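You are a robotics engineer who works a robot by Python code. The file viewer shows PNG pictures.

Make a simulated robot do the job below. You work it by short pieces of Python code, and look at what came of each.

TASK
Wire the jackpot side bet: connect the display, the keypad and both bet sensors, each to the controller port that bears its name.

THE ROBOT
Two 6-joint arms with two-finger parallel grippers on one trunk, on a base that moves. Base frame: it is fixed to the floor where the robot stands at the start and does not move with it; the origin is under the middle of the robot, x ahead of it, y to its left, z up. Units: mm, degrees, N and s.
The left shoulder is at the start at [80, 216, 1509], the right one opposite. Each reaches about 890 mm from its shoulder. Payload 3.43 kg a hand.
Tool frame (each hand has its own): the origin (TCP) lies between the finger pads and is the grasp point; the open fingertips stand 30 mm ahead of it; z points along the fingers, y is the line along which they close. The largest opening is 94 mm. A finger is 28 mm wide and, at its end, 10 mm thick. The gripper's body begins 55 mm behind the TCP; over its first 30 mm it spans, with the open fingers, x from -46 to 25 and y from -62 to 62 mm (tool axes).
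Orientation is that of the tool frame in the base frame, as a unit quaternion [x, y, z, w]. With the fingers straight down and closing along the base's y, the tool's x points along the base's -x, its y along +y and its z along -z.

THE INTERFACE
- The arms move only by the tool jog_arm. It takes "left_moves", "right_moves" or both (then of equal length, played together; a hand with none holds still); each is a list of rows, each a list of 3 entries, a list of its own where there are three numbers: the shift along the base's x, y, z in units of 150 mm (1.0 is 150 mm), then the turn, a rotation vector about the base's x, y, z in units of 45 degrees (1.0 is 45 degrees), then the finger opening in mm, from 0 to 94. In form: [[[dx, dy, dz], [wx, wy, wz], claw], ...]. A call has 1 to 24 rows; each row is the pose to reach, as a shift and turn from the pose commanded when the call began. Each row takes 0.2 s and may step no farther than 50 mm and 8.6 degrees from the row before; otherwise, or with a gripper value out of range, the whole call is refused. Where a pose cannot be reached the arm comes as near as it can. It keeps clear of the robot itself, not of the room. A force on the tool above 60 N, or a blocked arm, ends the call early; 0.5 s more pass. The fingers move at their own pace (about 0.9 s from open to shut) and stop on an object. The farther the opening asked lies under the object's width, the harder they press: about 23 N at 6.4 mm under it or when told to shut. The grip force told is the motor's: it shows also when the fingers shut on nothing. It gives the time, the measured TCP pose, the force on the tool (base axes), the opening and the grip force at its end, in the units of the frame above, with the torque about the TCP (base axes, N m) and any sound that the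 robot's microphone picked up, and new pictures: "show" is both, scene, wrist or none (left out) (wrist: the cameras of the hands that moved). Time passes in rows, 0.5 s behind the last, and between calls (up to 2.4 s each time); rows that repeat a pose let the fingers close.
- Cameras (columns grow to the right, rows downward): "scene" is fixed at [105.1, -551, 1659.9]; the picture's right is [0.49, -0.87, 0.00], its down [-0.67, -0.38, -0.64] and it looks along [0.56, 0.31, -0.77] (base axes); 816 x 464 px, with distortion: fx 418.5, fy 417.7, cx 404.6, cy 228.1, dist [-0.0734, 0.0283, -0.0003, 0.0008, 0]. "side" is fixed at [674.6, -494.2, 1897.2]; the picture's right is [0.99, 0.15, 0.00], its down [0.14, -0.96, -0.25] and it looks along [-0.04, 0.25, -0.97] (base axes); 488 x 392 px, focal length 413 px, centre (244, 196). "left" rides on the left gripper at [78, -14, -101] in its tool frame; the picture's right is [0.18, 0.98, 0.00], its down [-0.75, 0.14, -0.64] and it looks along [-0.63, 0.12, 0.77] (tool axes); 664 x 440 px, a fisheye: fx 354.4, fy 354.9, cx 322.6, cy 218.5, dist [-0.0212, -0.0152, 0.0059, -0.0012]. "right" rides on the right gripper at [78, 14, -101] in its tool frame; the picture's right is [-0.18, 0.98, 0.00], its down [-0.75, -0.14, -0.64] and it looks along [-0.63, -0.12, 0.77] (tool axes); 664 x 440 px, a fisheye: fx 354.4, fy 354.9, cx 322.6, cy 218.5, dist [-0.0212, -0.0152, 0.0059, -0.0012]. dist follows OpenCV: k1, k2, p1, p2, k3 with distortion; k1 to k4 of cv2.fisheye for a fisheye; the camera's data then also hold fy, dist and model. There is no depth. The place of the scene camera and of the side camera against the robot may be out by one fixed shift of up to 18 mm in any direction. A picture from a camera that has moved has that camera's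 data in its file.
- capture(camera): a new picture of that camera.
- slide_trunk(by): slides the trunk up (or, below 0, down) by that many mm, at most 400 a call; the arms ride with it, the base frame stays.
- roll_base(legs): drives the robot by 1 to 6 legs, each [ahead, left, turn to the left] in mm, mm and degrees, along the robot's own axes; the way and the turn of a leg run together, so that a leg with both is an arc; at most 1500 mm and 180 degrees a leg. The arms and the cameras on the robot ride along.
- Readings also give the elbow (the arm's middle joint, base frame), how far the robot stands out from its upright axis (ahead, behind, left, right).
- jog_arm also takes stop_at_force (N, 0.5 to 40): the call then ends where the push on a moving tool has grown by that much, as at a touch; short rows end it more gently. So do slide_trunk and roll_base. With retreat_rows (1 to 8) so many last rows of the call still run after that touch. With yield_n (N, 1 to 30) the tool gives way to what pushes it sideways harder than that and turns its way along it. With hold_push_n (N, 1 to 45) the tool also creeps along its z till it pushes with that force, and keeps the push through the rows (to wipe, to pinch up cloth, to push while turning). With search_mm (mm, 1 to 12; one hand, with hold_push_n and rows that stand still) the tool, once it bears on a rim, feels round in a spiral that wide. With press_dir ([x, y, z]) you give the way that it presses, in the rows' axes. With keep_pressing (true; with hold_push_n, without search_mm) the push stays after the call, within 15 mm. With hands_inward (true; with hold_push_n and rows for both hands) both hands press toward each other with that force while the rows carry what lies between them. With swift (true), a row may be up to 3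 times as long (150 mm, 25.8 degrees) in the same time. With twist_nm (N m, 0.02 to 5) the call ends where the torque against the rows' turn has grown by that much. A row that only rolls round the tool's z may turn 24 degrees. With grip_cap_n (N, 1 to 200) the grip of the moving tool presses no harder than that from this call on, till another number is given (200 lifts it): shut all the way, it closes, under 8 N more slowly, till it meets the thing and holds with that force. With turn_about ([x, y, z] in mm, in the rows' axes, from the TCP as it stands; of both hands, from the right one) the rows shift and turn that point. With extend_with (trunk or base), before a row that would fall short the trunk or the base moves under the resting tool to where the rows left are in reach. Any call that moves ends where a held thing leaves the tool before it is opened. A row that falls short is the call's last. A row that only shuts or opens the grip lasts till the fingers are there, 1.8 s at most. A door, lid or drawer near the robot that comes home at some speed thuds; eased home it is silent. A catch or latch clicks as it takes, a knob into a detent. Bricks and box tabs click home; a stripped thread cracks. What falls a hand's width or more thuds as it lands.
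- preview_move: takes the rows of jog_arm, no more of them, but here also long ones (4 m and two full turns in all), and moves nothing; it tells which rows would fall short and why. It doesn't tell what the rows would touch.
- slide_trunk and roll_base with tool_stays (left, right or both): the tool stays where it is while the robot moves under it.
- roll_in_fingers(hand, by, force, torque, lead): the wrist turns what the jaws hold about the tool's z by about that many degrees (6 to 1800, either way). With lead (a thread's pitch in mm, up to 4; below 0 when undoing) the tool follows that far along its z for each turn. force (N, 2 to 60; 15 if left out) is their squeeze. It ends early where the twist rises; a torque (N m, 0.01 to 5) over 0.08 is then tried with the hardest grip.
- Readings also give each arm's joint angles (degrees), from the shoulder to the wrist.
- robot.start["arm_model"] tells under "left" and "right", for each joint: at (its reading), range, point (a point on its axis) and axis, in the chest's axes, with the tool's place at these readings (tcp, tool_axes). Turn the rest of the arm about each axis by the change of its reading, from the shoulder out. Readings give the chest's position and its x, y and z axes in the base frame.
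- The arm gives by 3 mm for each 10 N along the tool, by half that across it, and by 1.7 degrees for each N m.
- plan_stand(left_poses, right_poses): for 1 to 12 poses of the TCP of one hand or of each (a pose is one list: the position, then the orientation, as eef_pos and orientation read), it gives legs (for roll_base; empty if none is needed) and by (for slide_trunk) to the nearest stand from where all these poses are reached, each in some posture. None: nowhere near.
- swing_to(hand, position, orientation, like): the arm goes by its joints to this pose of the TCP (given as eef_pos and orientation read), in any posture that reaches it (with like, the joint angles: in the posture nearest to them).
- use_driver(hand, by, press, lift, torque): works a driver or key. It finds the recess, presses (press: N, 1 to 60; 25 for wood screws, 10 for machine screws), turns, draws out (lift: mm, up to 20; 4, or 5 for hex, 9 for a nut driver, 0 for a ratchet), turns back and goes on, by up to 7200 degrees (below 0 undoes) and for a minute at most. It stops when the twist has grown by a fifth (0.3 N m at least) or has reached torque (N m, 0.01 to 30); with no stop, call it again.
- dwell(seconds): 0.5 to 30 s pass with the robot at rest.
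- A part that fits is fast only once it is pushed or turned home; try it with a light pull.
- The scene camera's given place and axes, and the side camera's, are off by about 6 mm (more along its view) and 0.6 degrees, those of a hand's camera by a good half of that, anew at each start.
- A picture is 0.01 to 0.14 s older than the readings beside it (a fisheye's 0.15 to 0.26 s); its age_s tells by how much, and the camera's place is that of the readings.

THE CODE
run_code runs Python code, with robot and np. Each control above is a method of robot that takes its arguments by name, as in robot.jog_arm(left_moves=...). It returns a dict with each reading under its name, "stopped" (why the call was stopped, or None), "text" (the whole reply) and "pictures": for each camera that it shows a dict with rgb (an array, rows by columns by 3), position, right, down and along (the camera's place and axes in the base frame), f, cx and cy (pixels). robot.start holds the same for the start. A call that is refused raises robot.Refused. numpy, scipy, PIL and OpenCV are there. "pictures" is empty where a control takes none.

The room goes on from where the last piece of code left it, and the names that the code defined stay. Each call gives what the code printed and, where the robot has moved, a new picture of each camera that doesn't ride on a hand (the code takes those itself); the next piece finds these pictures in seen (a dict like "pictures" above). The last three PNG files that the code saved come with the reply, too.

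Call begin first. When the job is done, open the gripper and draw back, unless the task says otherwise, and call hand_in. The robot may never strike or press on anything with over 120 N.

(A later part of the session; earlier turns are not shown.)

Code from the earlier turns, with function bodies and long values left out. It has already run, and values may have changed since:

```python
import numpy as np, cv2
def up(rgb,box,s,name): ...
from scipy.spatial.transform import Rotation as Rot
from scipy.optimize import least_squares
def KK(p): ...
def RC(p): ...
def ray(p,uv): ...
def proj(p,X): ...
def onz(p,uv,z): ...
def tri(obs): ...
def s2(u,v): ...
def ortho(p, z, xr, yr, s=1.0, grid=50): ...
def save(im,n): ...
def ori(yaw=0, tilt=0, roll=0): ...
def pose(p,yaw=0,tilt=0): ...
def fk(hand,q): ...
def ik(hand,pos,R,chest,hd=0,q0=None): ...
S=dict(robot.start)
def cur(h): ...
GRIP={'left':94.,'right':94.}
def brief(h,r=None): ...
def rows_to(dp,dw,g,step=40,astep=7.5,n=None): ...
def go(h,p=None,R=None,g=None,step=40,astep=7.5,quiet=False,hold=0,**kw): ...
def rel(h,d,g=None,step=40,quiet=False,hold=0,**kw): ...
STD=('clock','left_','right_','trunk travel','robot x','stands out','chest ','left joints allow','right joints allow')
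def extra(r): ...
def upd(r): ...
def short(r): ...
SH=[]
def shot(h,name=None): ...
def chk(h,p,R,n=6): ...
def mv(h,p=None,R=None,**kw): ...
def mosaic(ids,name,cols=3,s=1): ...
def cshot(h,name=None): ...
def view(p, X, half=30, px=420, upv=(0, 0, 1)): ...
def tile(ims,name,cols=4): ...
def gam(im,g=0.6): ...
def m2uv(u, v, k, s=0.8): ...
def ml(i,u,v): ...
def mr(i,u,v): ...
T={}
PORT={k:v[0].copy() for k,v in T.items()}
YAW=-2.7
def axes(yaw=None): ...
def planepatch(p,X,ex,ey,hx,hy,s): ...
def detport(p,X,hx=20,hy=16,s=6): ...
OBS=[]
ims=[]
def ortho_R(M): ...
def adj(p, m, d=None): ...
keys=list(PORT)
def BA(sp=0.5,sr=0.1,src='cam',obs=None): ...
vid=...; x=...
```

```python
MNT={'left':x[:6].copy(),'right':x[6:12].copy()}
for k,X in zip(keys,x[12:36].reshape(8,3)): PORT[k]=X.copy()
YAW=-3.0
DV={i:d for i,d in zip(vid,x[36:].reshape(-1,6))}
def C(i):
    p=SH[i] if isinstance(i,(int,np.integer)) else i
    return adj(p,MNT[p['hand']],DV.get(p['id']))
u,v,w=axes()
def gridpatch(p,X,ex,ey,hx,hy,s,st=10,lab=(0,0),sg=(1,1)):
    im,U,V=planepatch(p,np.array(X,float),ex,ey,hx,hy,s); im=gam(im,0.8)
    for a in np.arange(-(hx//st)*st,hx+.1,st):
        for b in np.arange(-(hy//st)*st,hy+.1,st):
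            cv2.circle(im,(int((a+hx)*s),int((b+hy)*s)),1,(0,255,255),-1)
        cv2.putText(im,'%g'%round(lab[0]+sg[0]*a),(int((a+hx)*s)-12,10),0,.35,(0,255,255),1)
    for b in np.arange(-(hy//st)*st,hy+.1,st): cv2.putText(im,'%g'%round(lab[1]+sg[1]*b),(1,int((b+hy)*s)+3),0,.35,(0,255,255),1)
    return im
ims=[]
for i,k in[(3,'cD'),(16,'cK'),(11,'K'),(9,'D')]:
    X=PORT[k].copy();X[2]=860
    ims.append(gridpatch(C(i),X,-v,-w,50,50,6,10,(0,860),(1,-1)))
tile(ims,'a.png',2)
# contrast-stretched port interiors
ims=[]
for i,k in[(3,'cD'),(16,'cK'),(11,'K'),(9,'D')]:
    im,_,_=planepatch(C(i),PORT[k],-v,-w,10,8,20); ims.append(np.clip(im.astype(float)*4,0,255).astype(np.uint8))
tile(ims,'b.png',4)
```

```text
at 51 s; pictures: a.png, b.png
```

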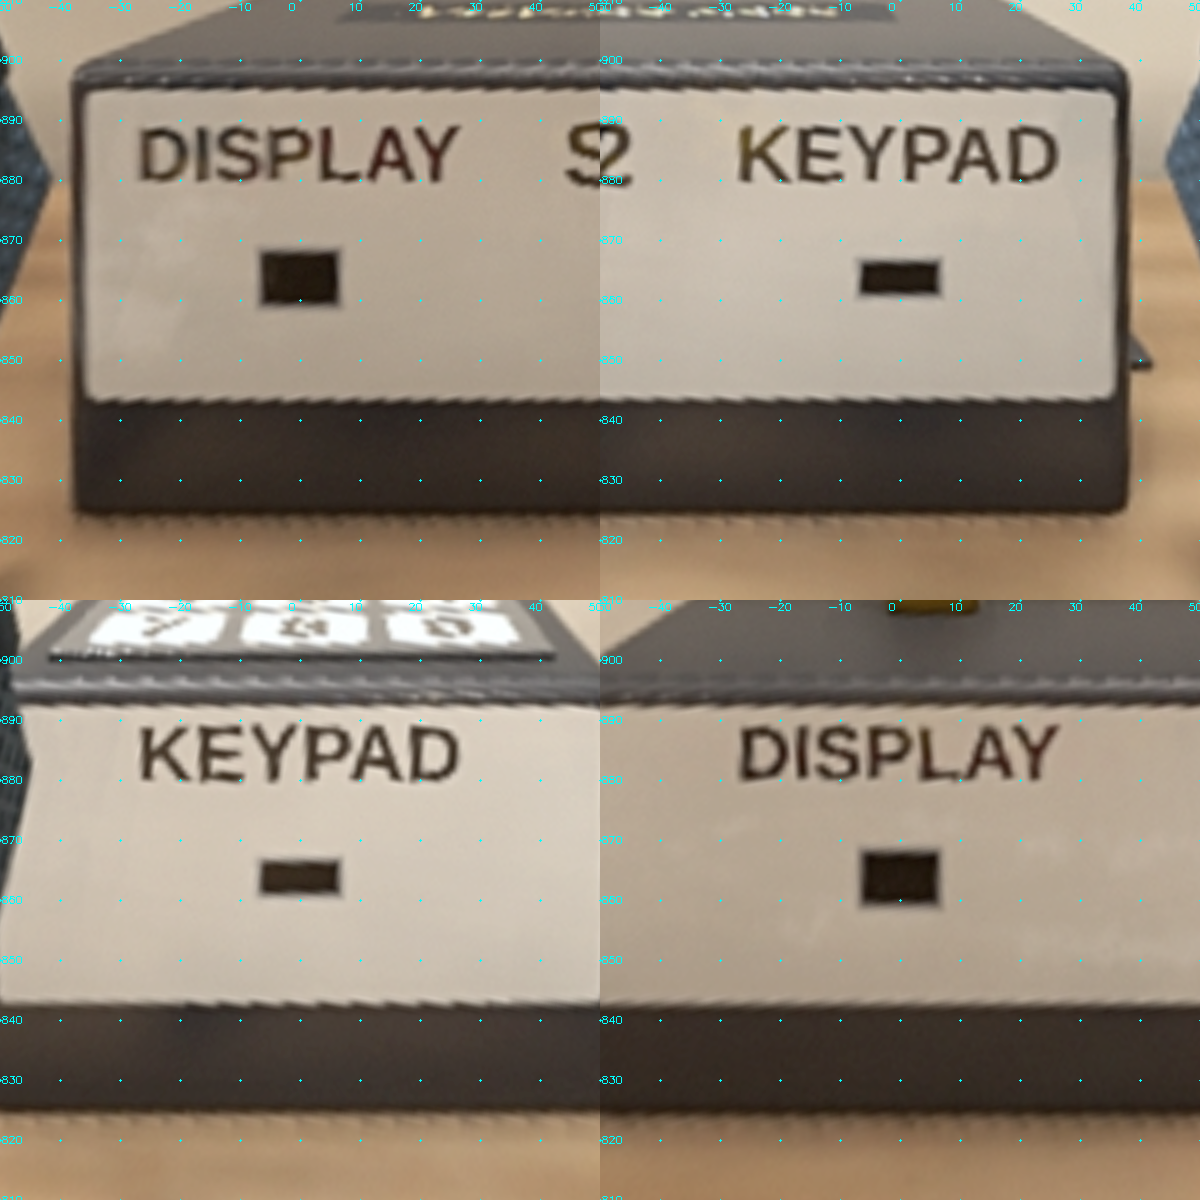

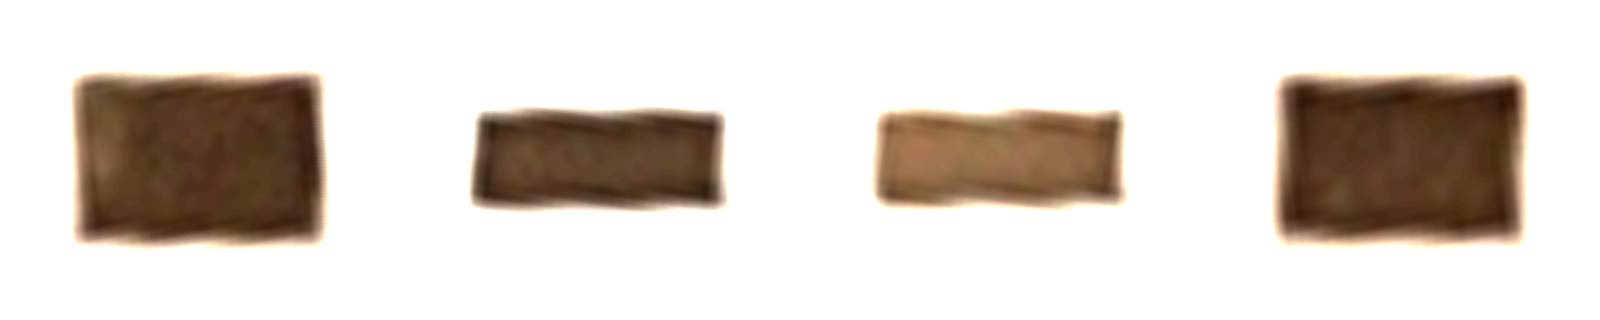

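```python
TZ=823.6
mv('right',[700,-520,950],ori(40,25),quiet=True)
mv('right',[780,-440,900],ori(90,40),quiet=True)
mv('left',[790,-100,960],ori(0,10),g=20,quiet=True)
mv('left',[790,-290,900],ori(0,0),g=20,quiet=True)
mv('left',[790,-290,866],ori(0,0),g=20)
r=rel('left',[0,0,-20],step=1.0,stop_at_force=3)
a=cshot('left','l.png'); brief('left'); b=cshot('right')
print(a['id'],b['id'])
X=cur('left')[0].copy()
save(gridpatch(C(b),[X[0],X[1]-10,860],np.array([1,0,0.]),-w,70,60,6,10,(0,860),(1,-1)),'a.png')
rel('left',[0,0,30])
```

```text
left pos [ 790.5 -287.1  864.5] yaw,roll,-tilt [-0.11 -0.34  0.11] F [0.0, 0.5, 0.1] T [-0.02, 0.0, -0.02] w 20.3 g 0.1 stop: None
  >> stopped in row 19 (left hand): the force on the tool changed by as much as was asked; the commanded pose now lies on the row's line, as far along as the tool got
left pos [ 790.  -289.3  850.3] yaw,roll,-tilt [-0.11 -0.34 -0.  ] F [0.6, 0.3, 1.5] T [0.01, -0.04, -0.03] w 20.1 g 0.0 stop: stopped in row 19 (left hand): the force on the tool changed by as much as was asked; the commanded pose now lies on the row's line, as far along as the tool got
left pos [ 790.  -289.3  850.3] yaw,roll,-tilt [-0.11 -0.34  0.11] F [-1.2, 0.2, 1.2] T [0.0, 0.01, 0.01] w 20.1 g 0.1 stop: None
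20 21
left pos [ 789.9 -289.1  879.7] yaw,roll,-tilt [-0.23 -0.34  0.11] F [-0.3, -0.1, 0.1] T [-0.03, 0.02, 0.0] w 20.1 g 0.0 stop: None
at 64 s; pictures: scene, side, l.png, a.png
```

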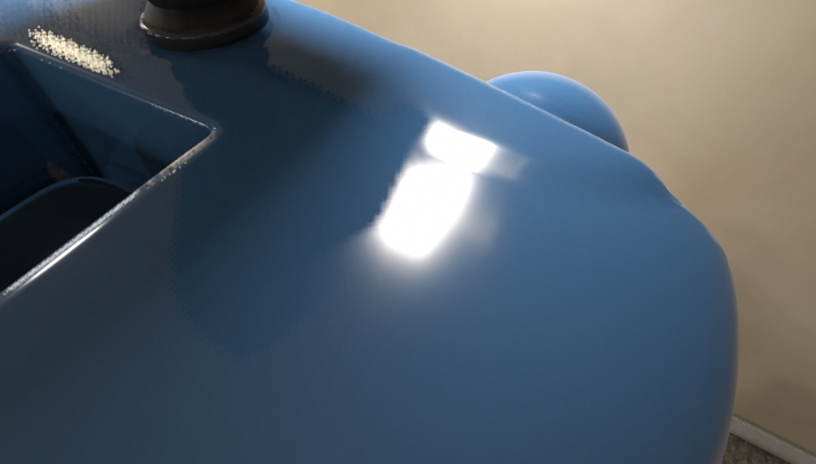

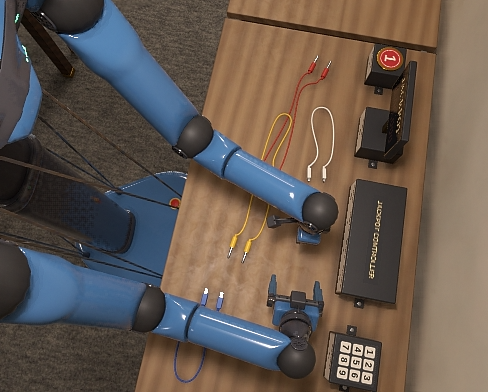

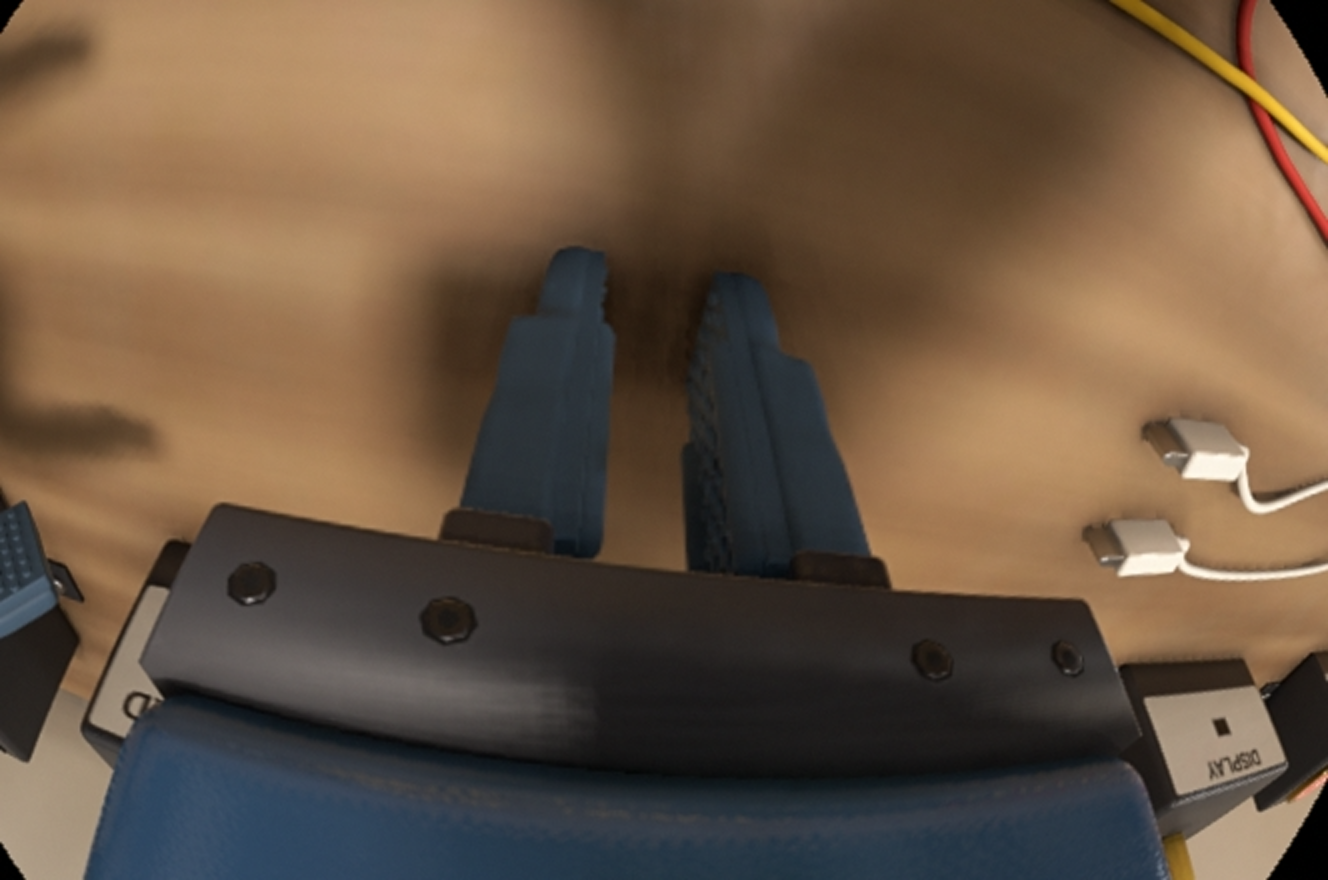

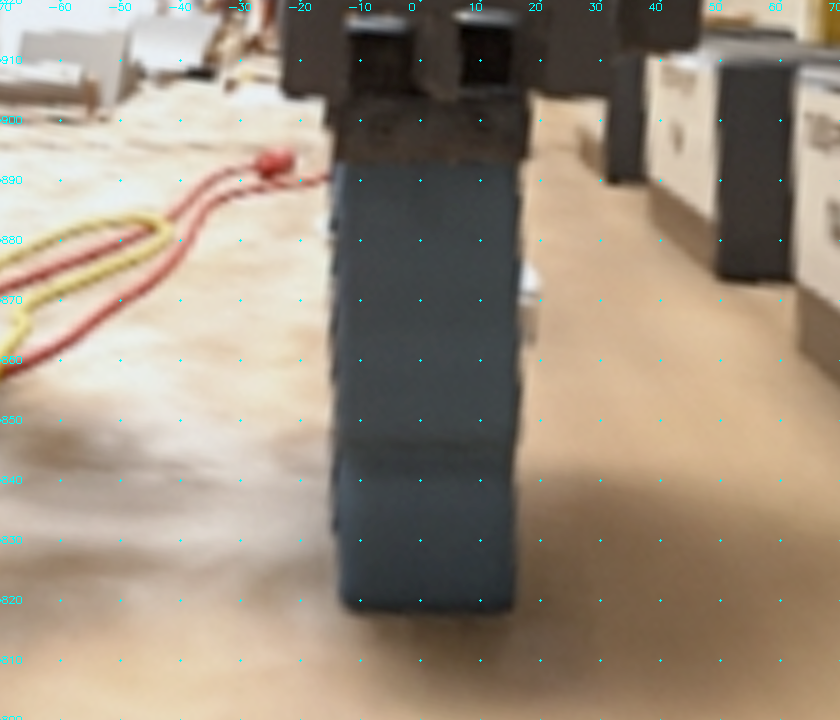

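```python
ZT={'left':850.3,'right':850.3}
mv('left',[790,-200,910],ori(-30,0),g=70,quiet=True)
mv('left',[790,-120,895],ori(-90,0),g=70,quiet=True)
a=cshot('left')
mv('right',[790,-260,885],ori(90,40),quiet=True)
b=cshot('right'); print(a['id'],b['id'])
def top(p,X,z,hx=50,hy=50,s=6,st=10):
    return gridpatch(C(p),[X[0],X[1],z],np.array([0,-1,0.]),np.array([-1,0,0.]),hx,hy,s,st,(X[1],X[0]),(-1,-1))
tile([top(a,(810,-120),841),top(SH[8],(810,-120),841),top(SH[6],(810,-120),841),top(SH[0],(810,-120),841)],'a.png',2)
tile([view(C(b),[810,-135,832],40,700),view(C(a),[810,-120,832],40,700)],'b.png',2)
```

```text
22 23
at 71 s; pictures: scene, side, a.png, b.png
```

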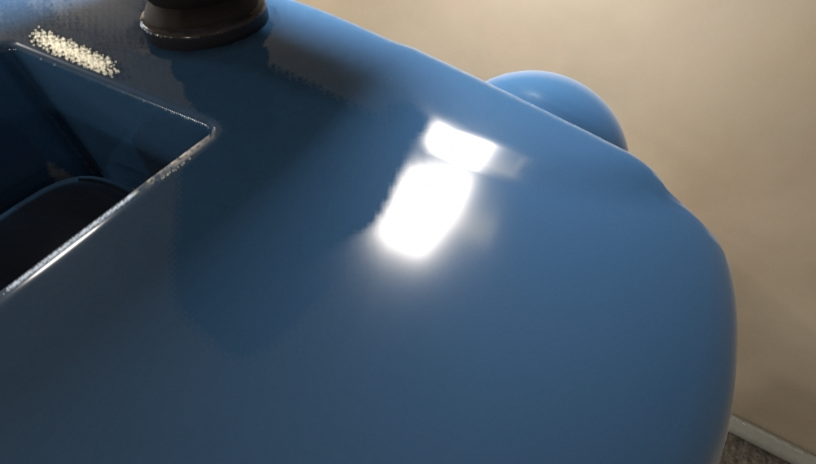

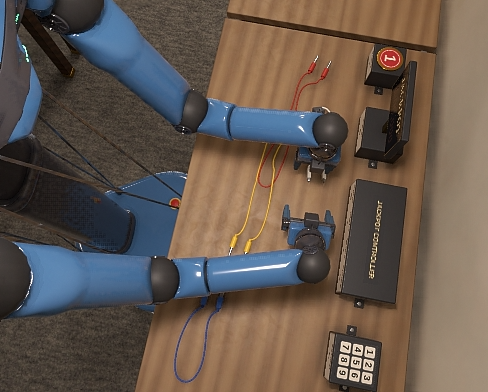

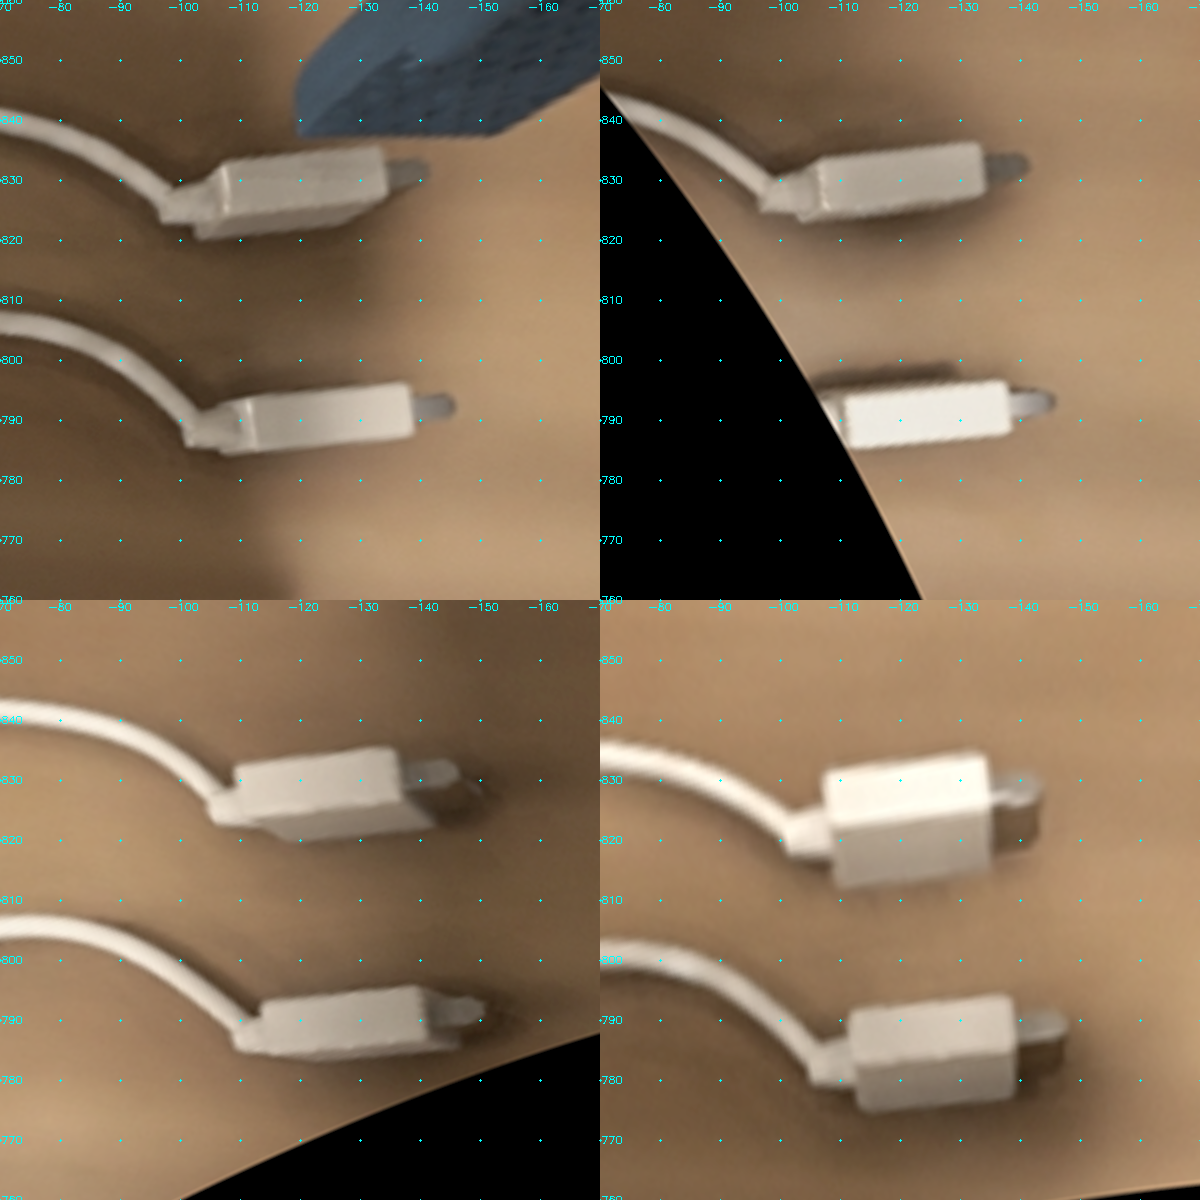

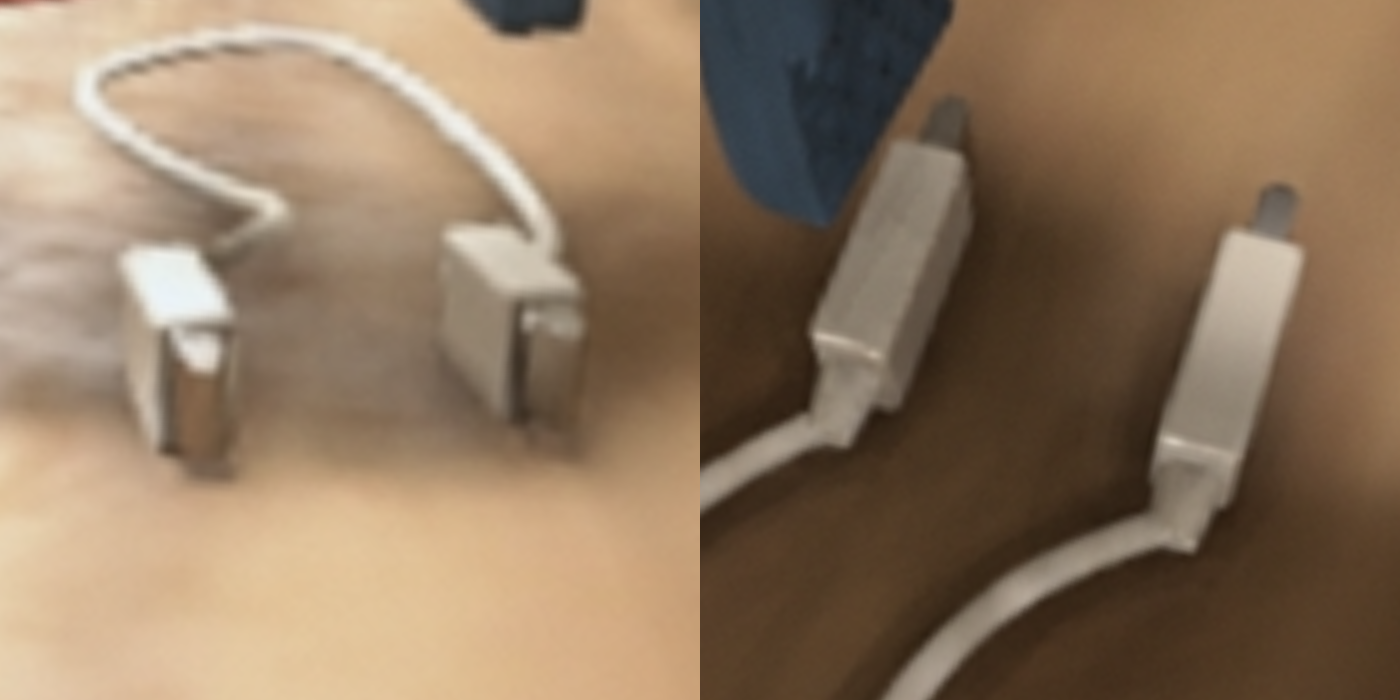

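```python
def tcp_from_cam(p):
    # second estimate of the TCP from the camera's pose
    return p['position']-p['R'].apply(CAMT[p['hand']])
CAMT={}
for h in('left','right'):
    ss=[p for p in SH if p['hand']==h]
    CAMT[h]=np.array([p['R'].inv().apply(p['position']-p['tcp']) for p in ss]).mean(0)
mv('right',[780,-450,900],ori(90,40),quiet=True)
mv('left',[830,-121,890],ori(-84,0),g=28,quiet=True)
mv('left',[830,-121,872],ori(-84,0),g=28)
mv('left',[830,-121,857],ori(-84,0),g=28,step=5,stop_at_force=5)
a=cshot('left'); print(tcp_from_cam(a))
save(view(C(a),[830,-121,835],45,700),'a.png')
```

```text
left pos [ 829.3 -121.3  871. ] yaw,roll,-tilt [-83.84   0.31  -0.18] F [0.1, -0.6, -0.5] T [0.02, -0.03, -0.01] w 28.3 g 0.1 stop: None
left pos [ 832.  -120.6  858.1] yaw,roll,-tilt [-83.68  -0.23   0.26] F [1.0, -0.5, 0.0] T [-0.01, 0.01, -0.04] w 28.3 g 0.0 stop: None
[ 833.35 -121.73  857.8 ]
at 76 s; pictures: scene, side, a.png
```

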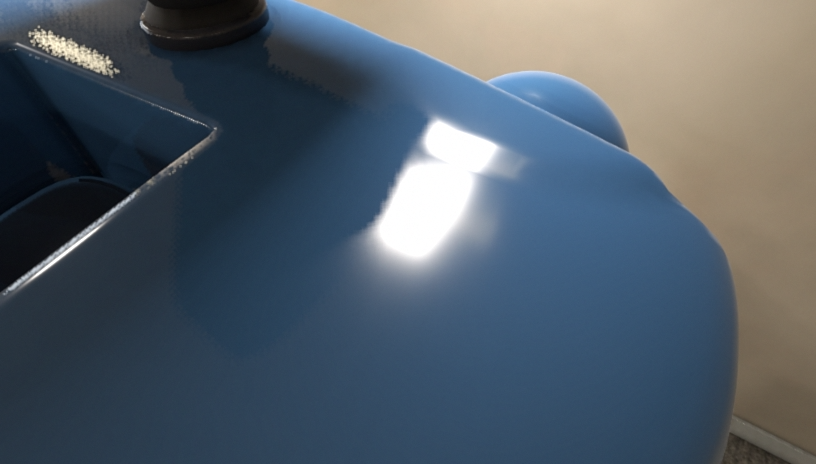

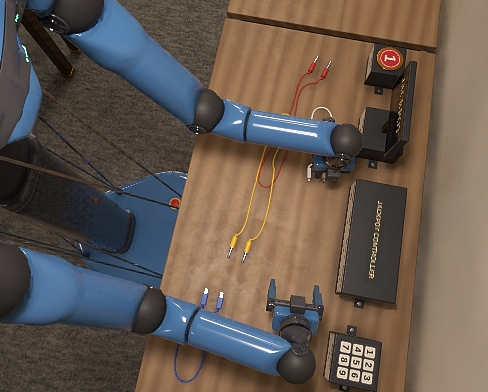

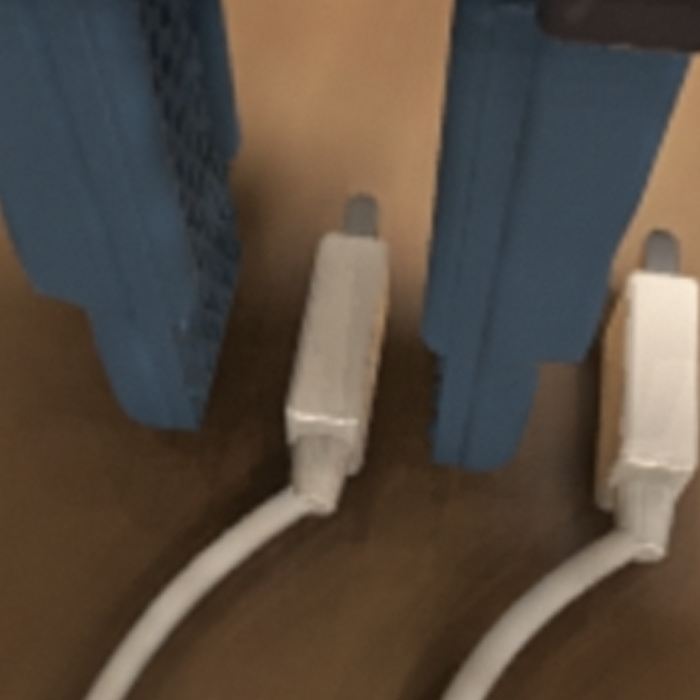

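```python
CMD={h:[cur(h)[0].copy(),cur(h)[1]] for h in('left','right')}
def fuse(h,k):
    p,R=cur(h); CMD[h][0]=CMD[h][0]+k*(p-CMD[h][0]); CMD[h][1]=Rot.from_rotvec(k*(R*CMD[h][1].inv()).as_rotvec())*CMD[h][1]
def go(h,p=None,R=None,g=None,step=40,astep=7.5,quiet=False,hold=0,about=None,k=0.2,**kw):
    if g is not None: GRIP[h]=g
    p0,Rc=CMD[h]; p0=p0.copy()
    p=p0 if p is None else np.array(p,float); R=Rc if R is None else R
    dw=(R*Rc.inv()).as_rotvec()
    rows=rows_to(p-p0,dw,GRIP[h],step,astep)
    if len(rows)+hold>24:
        f=(23-hold)/len(rows)
        r=go(h,p0+(p-p0)*f,Rot.from_rotvec(dw*f)*Rc,None,step,astep,True,k=0,**kw)
        if short(r): return r
        return go(h,p,R,None,step,astep,quiet,hold,k=k,**kw)
    rows+=[rows[-1]]*hold
    r=upd(robot.jog_arm(**{h+'_moves':rows},**kw))
    if short(r): CMD[h]=[cur(h)[0].copy(),cur(h)[1]]
    else:
        CMD[h]=[p.copy(),R]
        if np.linalg.norm(S[h+'_wrist_force'])<2.5: fuse(h,k)
    if not quiet or r['stopped']: brief(h)
    return r
def rel(h,d,**kw): return go(h,CMD[h][0]+np.array(d,float),None,**{'k':0,**kw})
def mv(h,p=None,R=None,**kw):
    p=CMD[h][0] if p is None else p; R=CMD[h][1] if R is None else R
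    e,ez,x=chk(h,p,R)
    assert e<1.5 and ez>915,('unreachable',h,p,e,ez,x)
    r=go(h,p,R,**kw); assert not short(r),r['text']
    return r
def grip(h,g,n=3,**kw): return rel(h,[0,0,0],g=g,hold=n-1,**kw)
def upd(r):
    for k,v in r.items():
        if k not in('pictures',): S[k]=v
    for l in r['text'].split('\n'):
        if l and not l.startswith(STD): print('  >>',l[:230])
    return r
rel('left',[-2,0,0],quiet=True)
grip('left',0)
rel('left',[0,0,35],step=12)
mv('left',[800,-290,892],ori(-45,0),step=25)
a=cshot('left'); b=cshot('right')
tile([view(C(a),CMD['left'][0]-[0,0,25],45,700),view(C(b),CMD['left'][0]-[0,0,25],70,700)],'a.png',2)
```

```text
left pos [ 829.2 -120.6  857.4] yaw,roll,-tilt [-84.25  -0.39   0.26] F [0.5, -0.4, 0.4] T [0.0, -0.03, 0.0] w 8.4 g 23.1 stop: None
left pos [ 828.3 -120.1  894.9] yaw,roll,-tilt [-84.32  -0.39   0.26] F [0.2, 0.7, -0.8] T [-0.01, 0.05, 0.04] w 8.4 g 23.3 stop: None
left pos [ 799.3 -290.2  893.1] yaw,roll,-tilt [-45.28   0.18  -0.42] F [-0.2, 0.4, -0.3] T [-0.02, 0.0, 0.01] w 8.4 g 23.4 stop: None
at 82 s; pictures: scene, side, a.png
```

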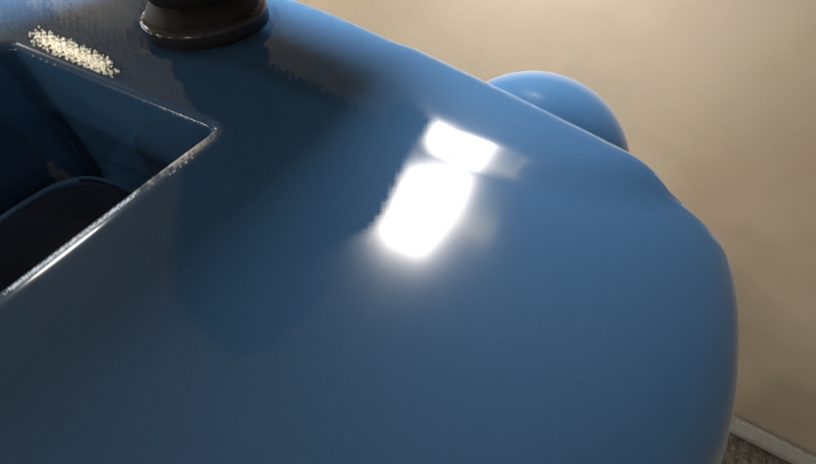

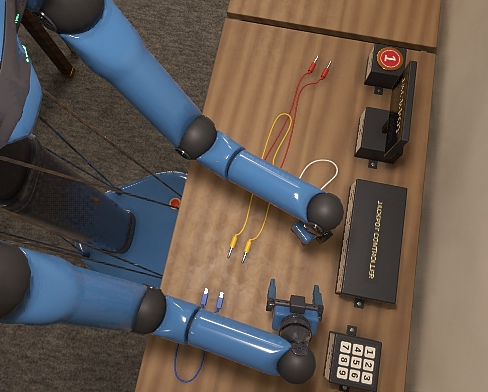

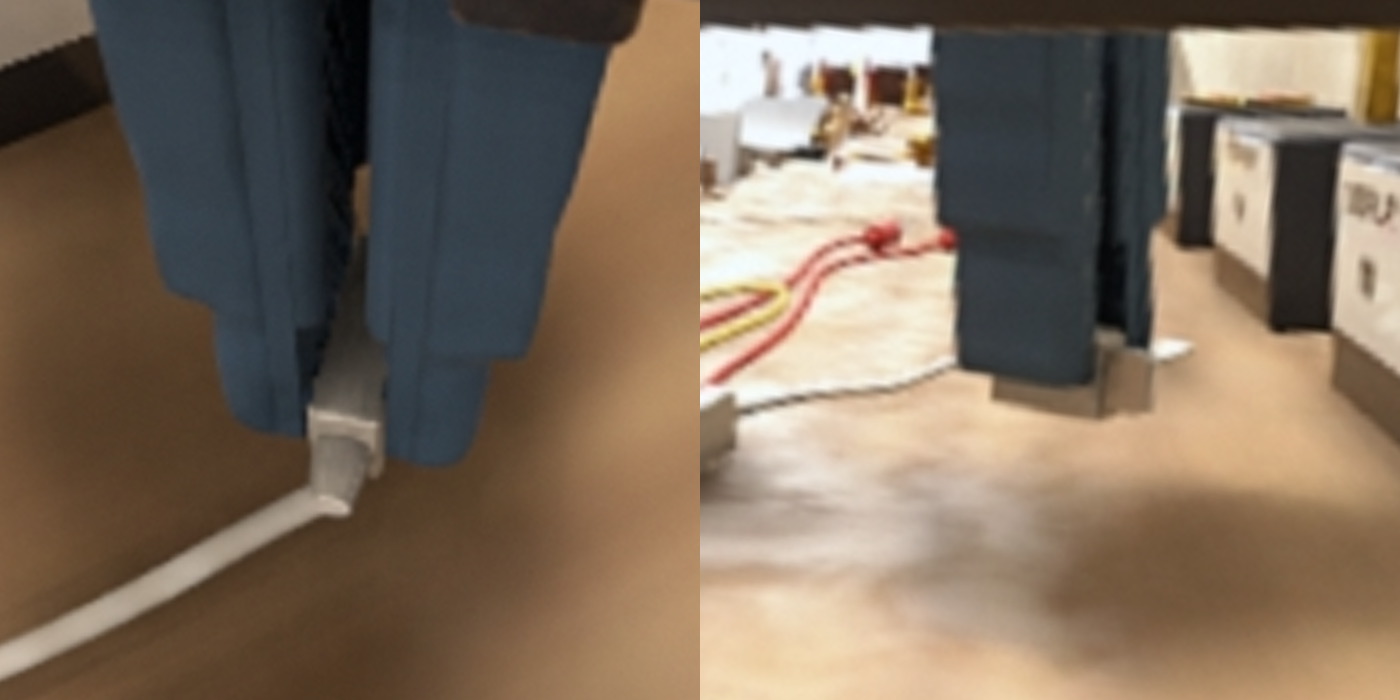

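```python
mv('left',[800,-300,895],ori(-3,0),step=25)
a=cshot('left'); b=cshot('right')
mosaic([a['id'],b['id']],'a.png',2,1.2)
for ro in(-50,50): print(ro,chk('left',[800,-280,860],ori(-3,0,ro)))
```

```text
left pos [ 799.  -299.4  895.1] yaw,roll,-tilt [-3.21 -0.11 -0.  ] F [-0.2, -0.5, -0.2] T [-0.01, 0.01, -0.02] w 8.4 g 22.5 stop: None
-50 (0, np.float64(1044.0), array([ -6.,  22.,  66.,  50., -86.,  -0.]))
50 (13.1, np.float64(1073.0), array([-38.,  52.,  12., -39., -95.,  42.]))
at 85 s; pictures: scene, side, a.png
```

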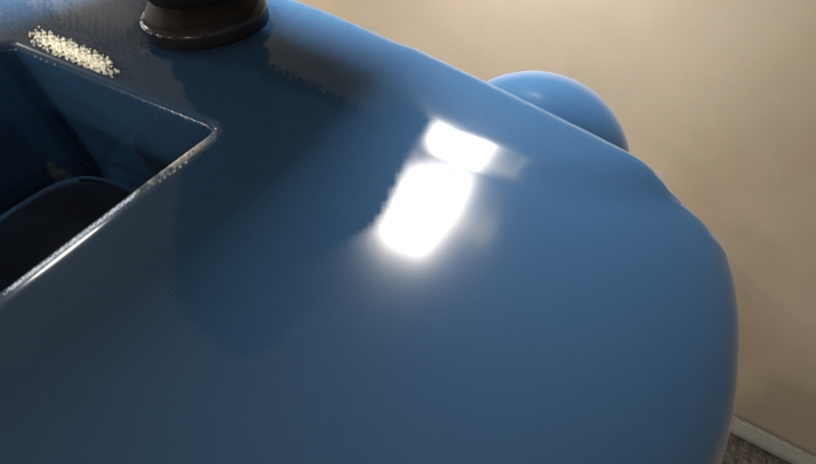

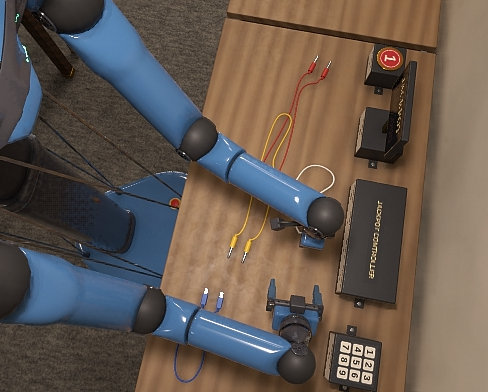

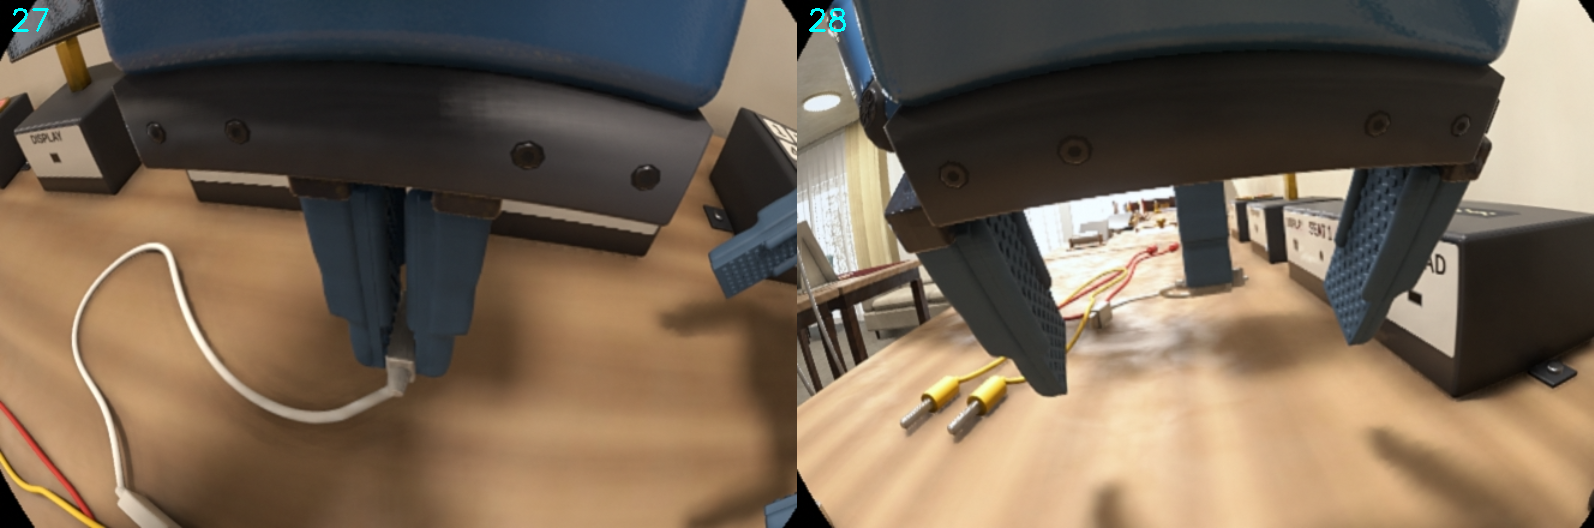

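```python
mv('right',[780,-480,900],ori(90,40),quiet=True)
Rr=ori(-3,0,-50)
pc=np.array([800,-320,TZ+40]); mv('left',pc-Rr.apply([0,0,26]),Rr,step=15,astep=5)
b=cshot('right')
r=rel('left',[0,0,-35],step=1.5,stop_at_force=3)
a=cshot('left'); b2=cshot('right'); print('plug centre',CMD['left'][0]+Rr.apply([0,0,26]))
tile([view(C(b),pc,90,520),view(C(b2),pc-[0,0,20],90,520),view(C(a),pc-[0,0,25],60,520)],'a.png',3)
```

```text
left pos [ 799.1 -300.   880. ] yaw,roll,-tilt [ -3.35 -50.04  -0.68] F [-0.3, 0.6, -0.6] T [-0.05, -0.02, -0.02] w 8.4 g 23.1 stop: None
  >> stopped in row 22 (left hand): the force on the tool changed by as much as was asked; the commanded pose now lies on the row's line, as far along as the tool got
left pos [ 800.5 -300.   850.7] yaw,roll,-tilt [ -2.96 -50.05  -0.12] F [-0.3, -0.3, 2.3] T [-0.04, 0.02, 0.01] w 8.4 g 23.1 stop: stopped in row 22 (left hand): the force on the tool changed by as much as was asked; the commanded pose now lies on the row's line, as far along as the tool got
plug centre [ 799.46 -319.89  833.99]
at 95 s; pictures: scene, side, a.png
```

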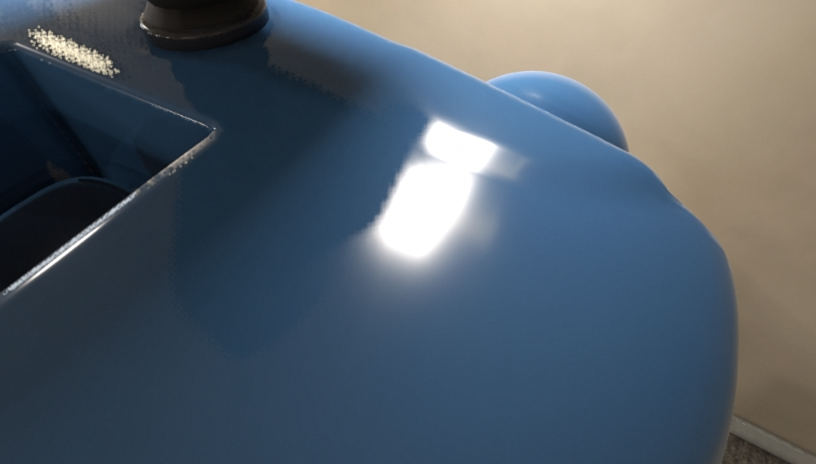

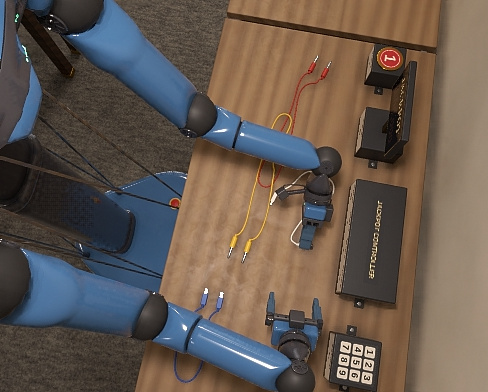

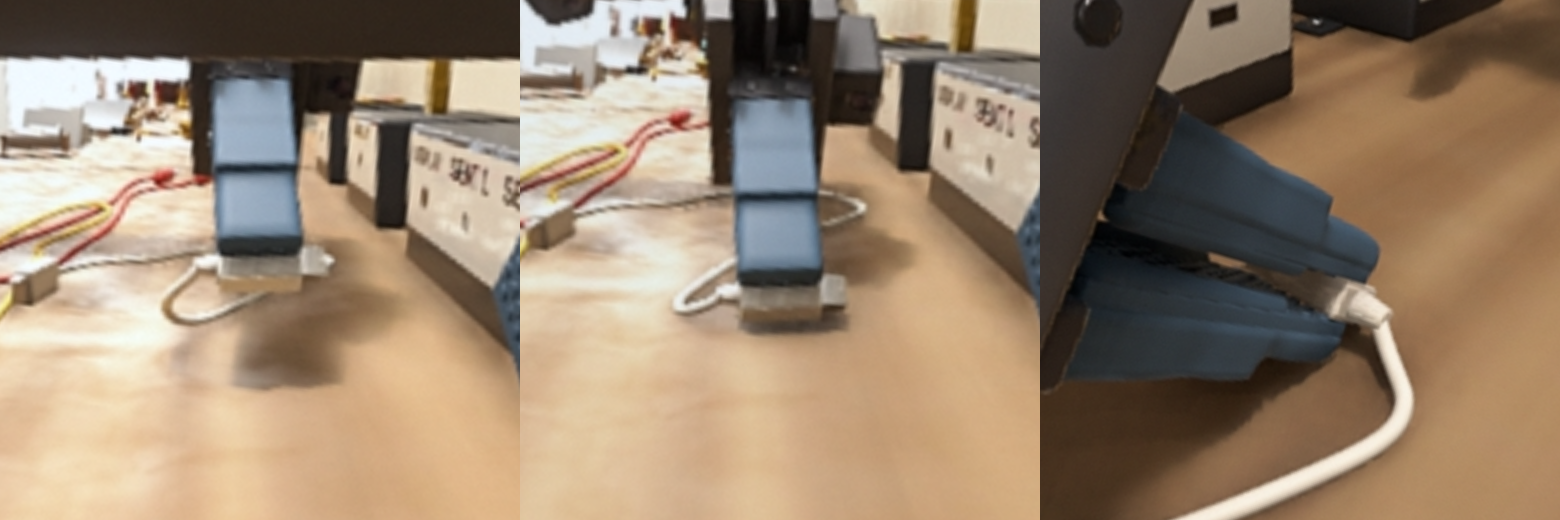

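```python
rel('left',[0,0,4.5],quiet=True)
grip('left',17)
a=cshot('left')
rel('left',Rr.apply([0,0,-35])+[0,0,3],step=4)
a2=cshot('left'); b2=cshot('right')
tile([view(C(a),pc-[0,0,30],60,520),view(C(a2),pc-[0,0,30],60,520),view(C(b2),pc-[0,0,30],90,520)],'a.png',3)
```

```text
left pos [ 799.9 -300.8  854.1] yaw,roll,-tilt [ -3.04 -49.95  -0.28] F [0.4, -0.1, 0.0] T [-0.03, 0.02, 0.0] w 17.8 g 0.1 stop: None
left pos [ 801.7 -274.7  880.4] yaw,roll,-tilt [ -3.04 -49.95  -0.28] F [-0.6, -0.3, -0.3] T [-0.01, 0.02, 0.04] w 17.8 g 0.1 stop: None
at 100 s; pictures: scene, side, a.png
```

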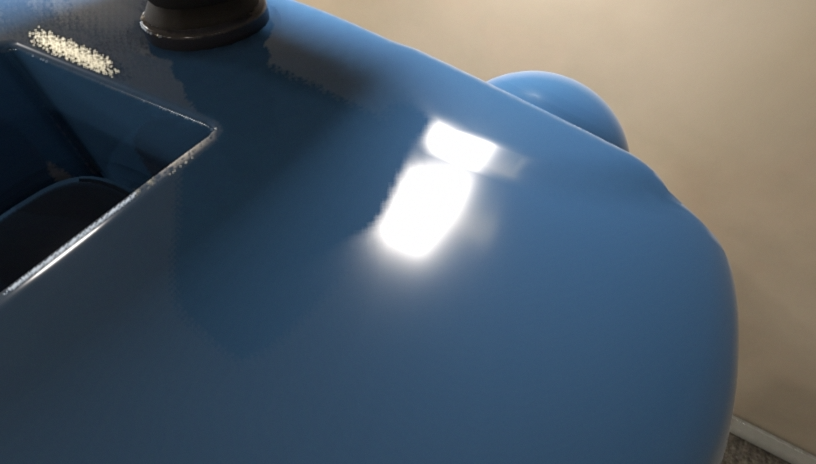

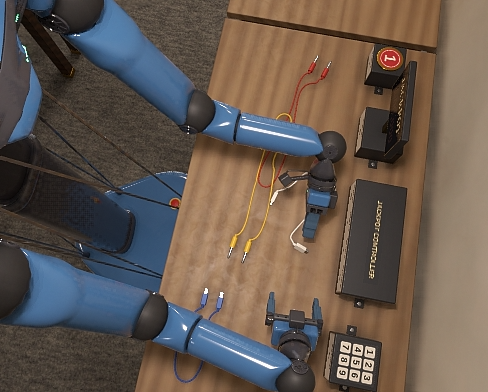

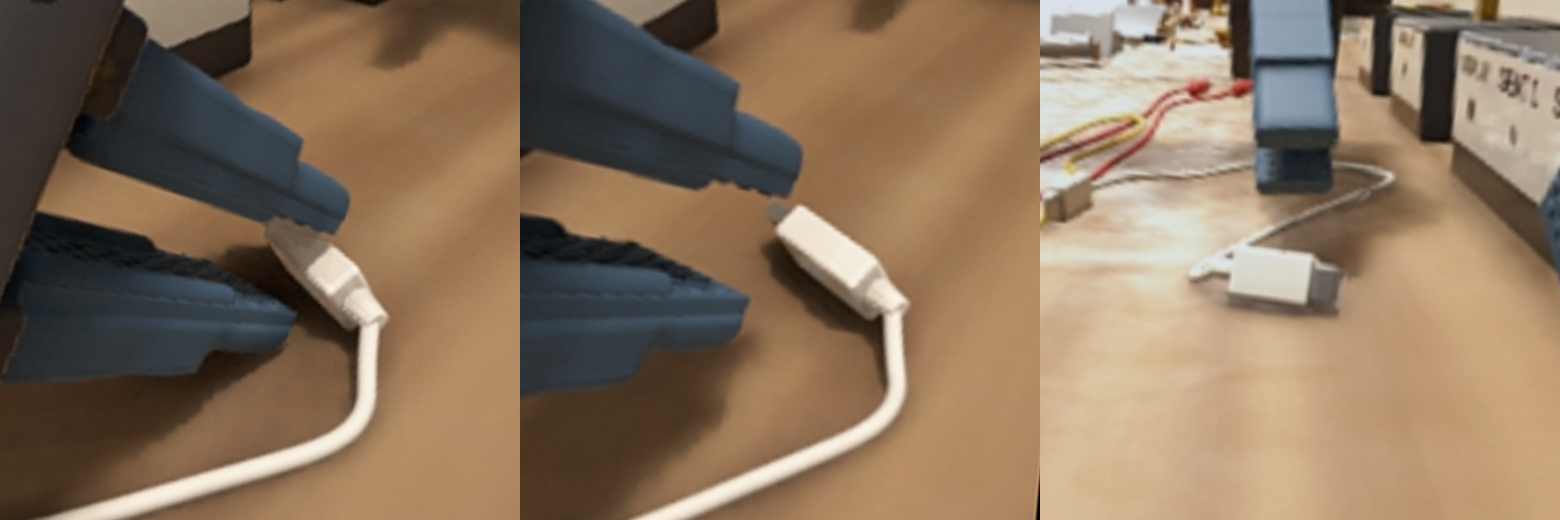

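```python
F=np.array([800,-330,930.]); RL=ori(0,0,-45); RR=ori(0,0,45); ex=np.array([1,0,0.])
pl=F+7*ex-RL.apply([0,0,24]); pr=F-25*ex-RR.apply([0,0,20])
mv('left',pl,RL,g=9)
mv('right',[760,-480,960],ori(30,10),g=30,quiet=True)
mv('right',pr-RR.apply([0,0,60]),RR,g=30)
rows=rows_to(RR.apply([0,0,60]),np.zeros(3),30,step=5)
print(robot.preview_move(right_moves=rows)['text'])
a=cshot('left'); b=cshot('right'); mosaic([a['id'],b['id']],'a.png',2,1.2)
```

```text
left pos [ 807.  -314.3  946.1] yaw,roll,-tilt [ -0.21 -44.77  -0.21] F [0.0, -0.7, -0.1] T [-0.01, -0.01, -0.01] w 8.8 g 0.1 stop: None
Traceback (most recent call last):
  File "code23", line 6, in <module>
    mv('right',pr-RR.apply([0,0,60]),RR,g=30)
    ~~^^^^^^^^^^^^^^^^^^^^^^^^^^^^^^^^^^^^^^^
  File "code19", line 28, in mv
    assert e<1.5 and ez>915,('unreachable',h,p,e,ez,x)
           ^^^^^^^^^^^^^^^^
AssertionError: ('unreachable', 'right', array([ 775.  , -386.57,  986.57]), 8.2, np.float64(1025.0), array([   4.,   17.,   98.,   49., -110.,   16.]))
at 104 s; pictures: scene, side
```

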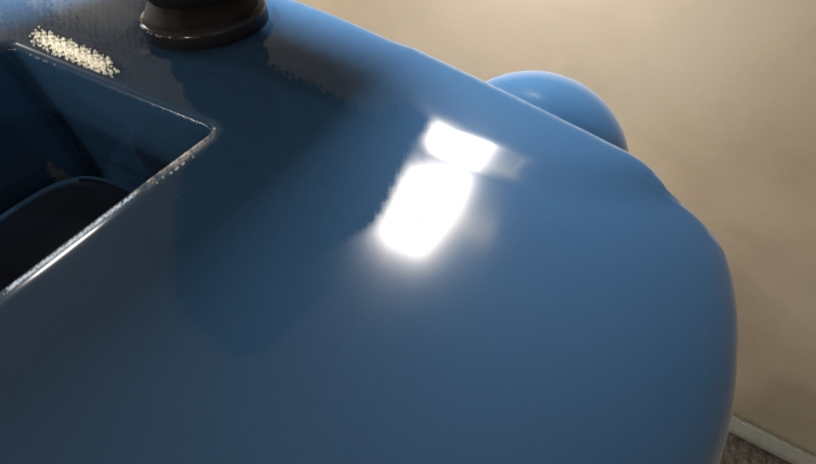

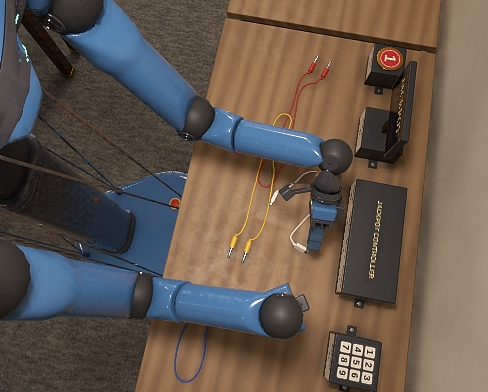

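```python
F=np.array([800,-330,880.])
pl=F+7*ex-RL.apply([0,0,24]); pr=F-25*ex-RR.apply([0,0,20])
mv('left',pl,RL,g=9)
mv('right',[775,-450,920],ori(0,5,20),g=30,quiet=True)
mv('right',pr-RR.apply([0,0,60]),RR,g=30)
rows=rows_to(RR.apply([0,0,60]),np.zeros(3),30,step=5)
print(robot.preview_move(right_moves=rows)['text'])
a=cshot('left'); b=cshot('right'); mosaic([a['id'],b['id']],'a.png',2,1.2)
```

```text
left pos [ 806.8 -312.9  897.5] yaw,roll,-tilt [ -0.15 -45.03  -0.06] F [-0.3, -0.1, 0.6] T [-0.02, 0.04, 0.0] w 8.8 g 0.0 stop: None
right pos [ 775.2 -387.6  936.4] yaw,roll,-tilt [-0.09 45.18 -0.09] F [-0.6, -0.4, -0.1] T [-0.04, -0.03, -0.03] w 30.0 g 0.0 stop: None
every row is in reach
at 108 s; pictures: scene, side, a.png
```

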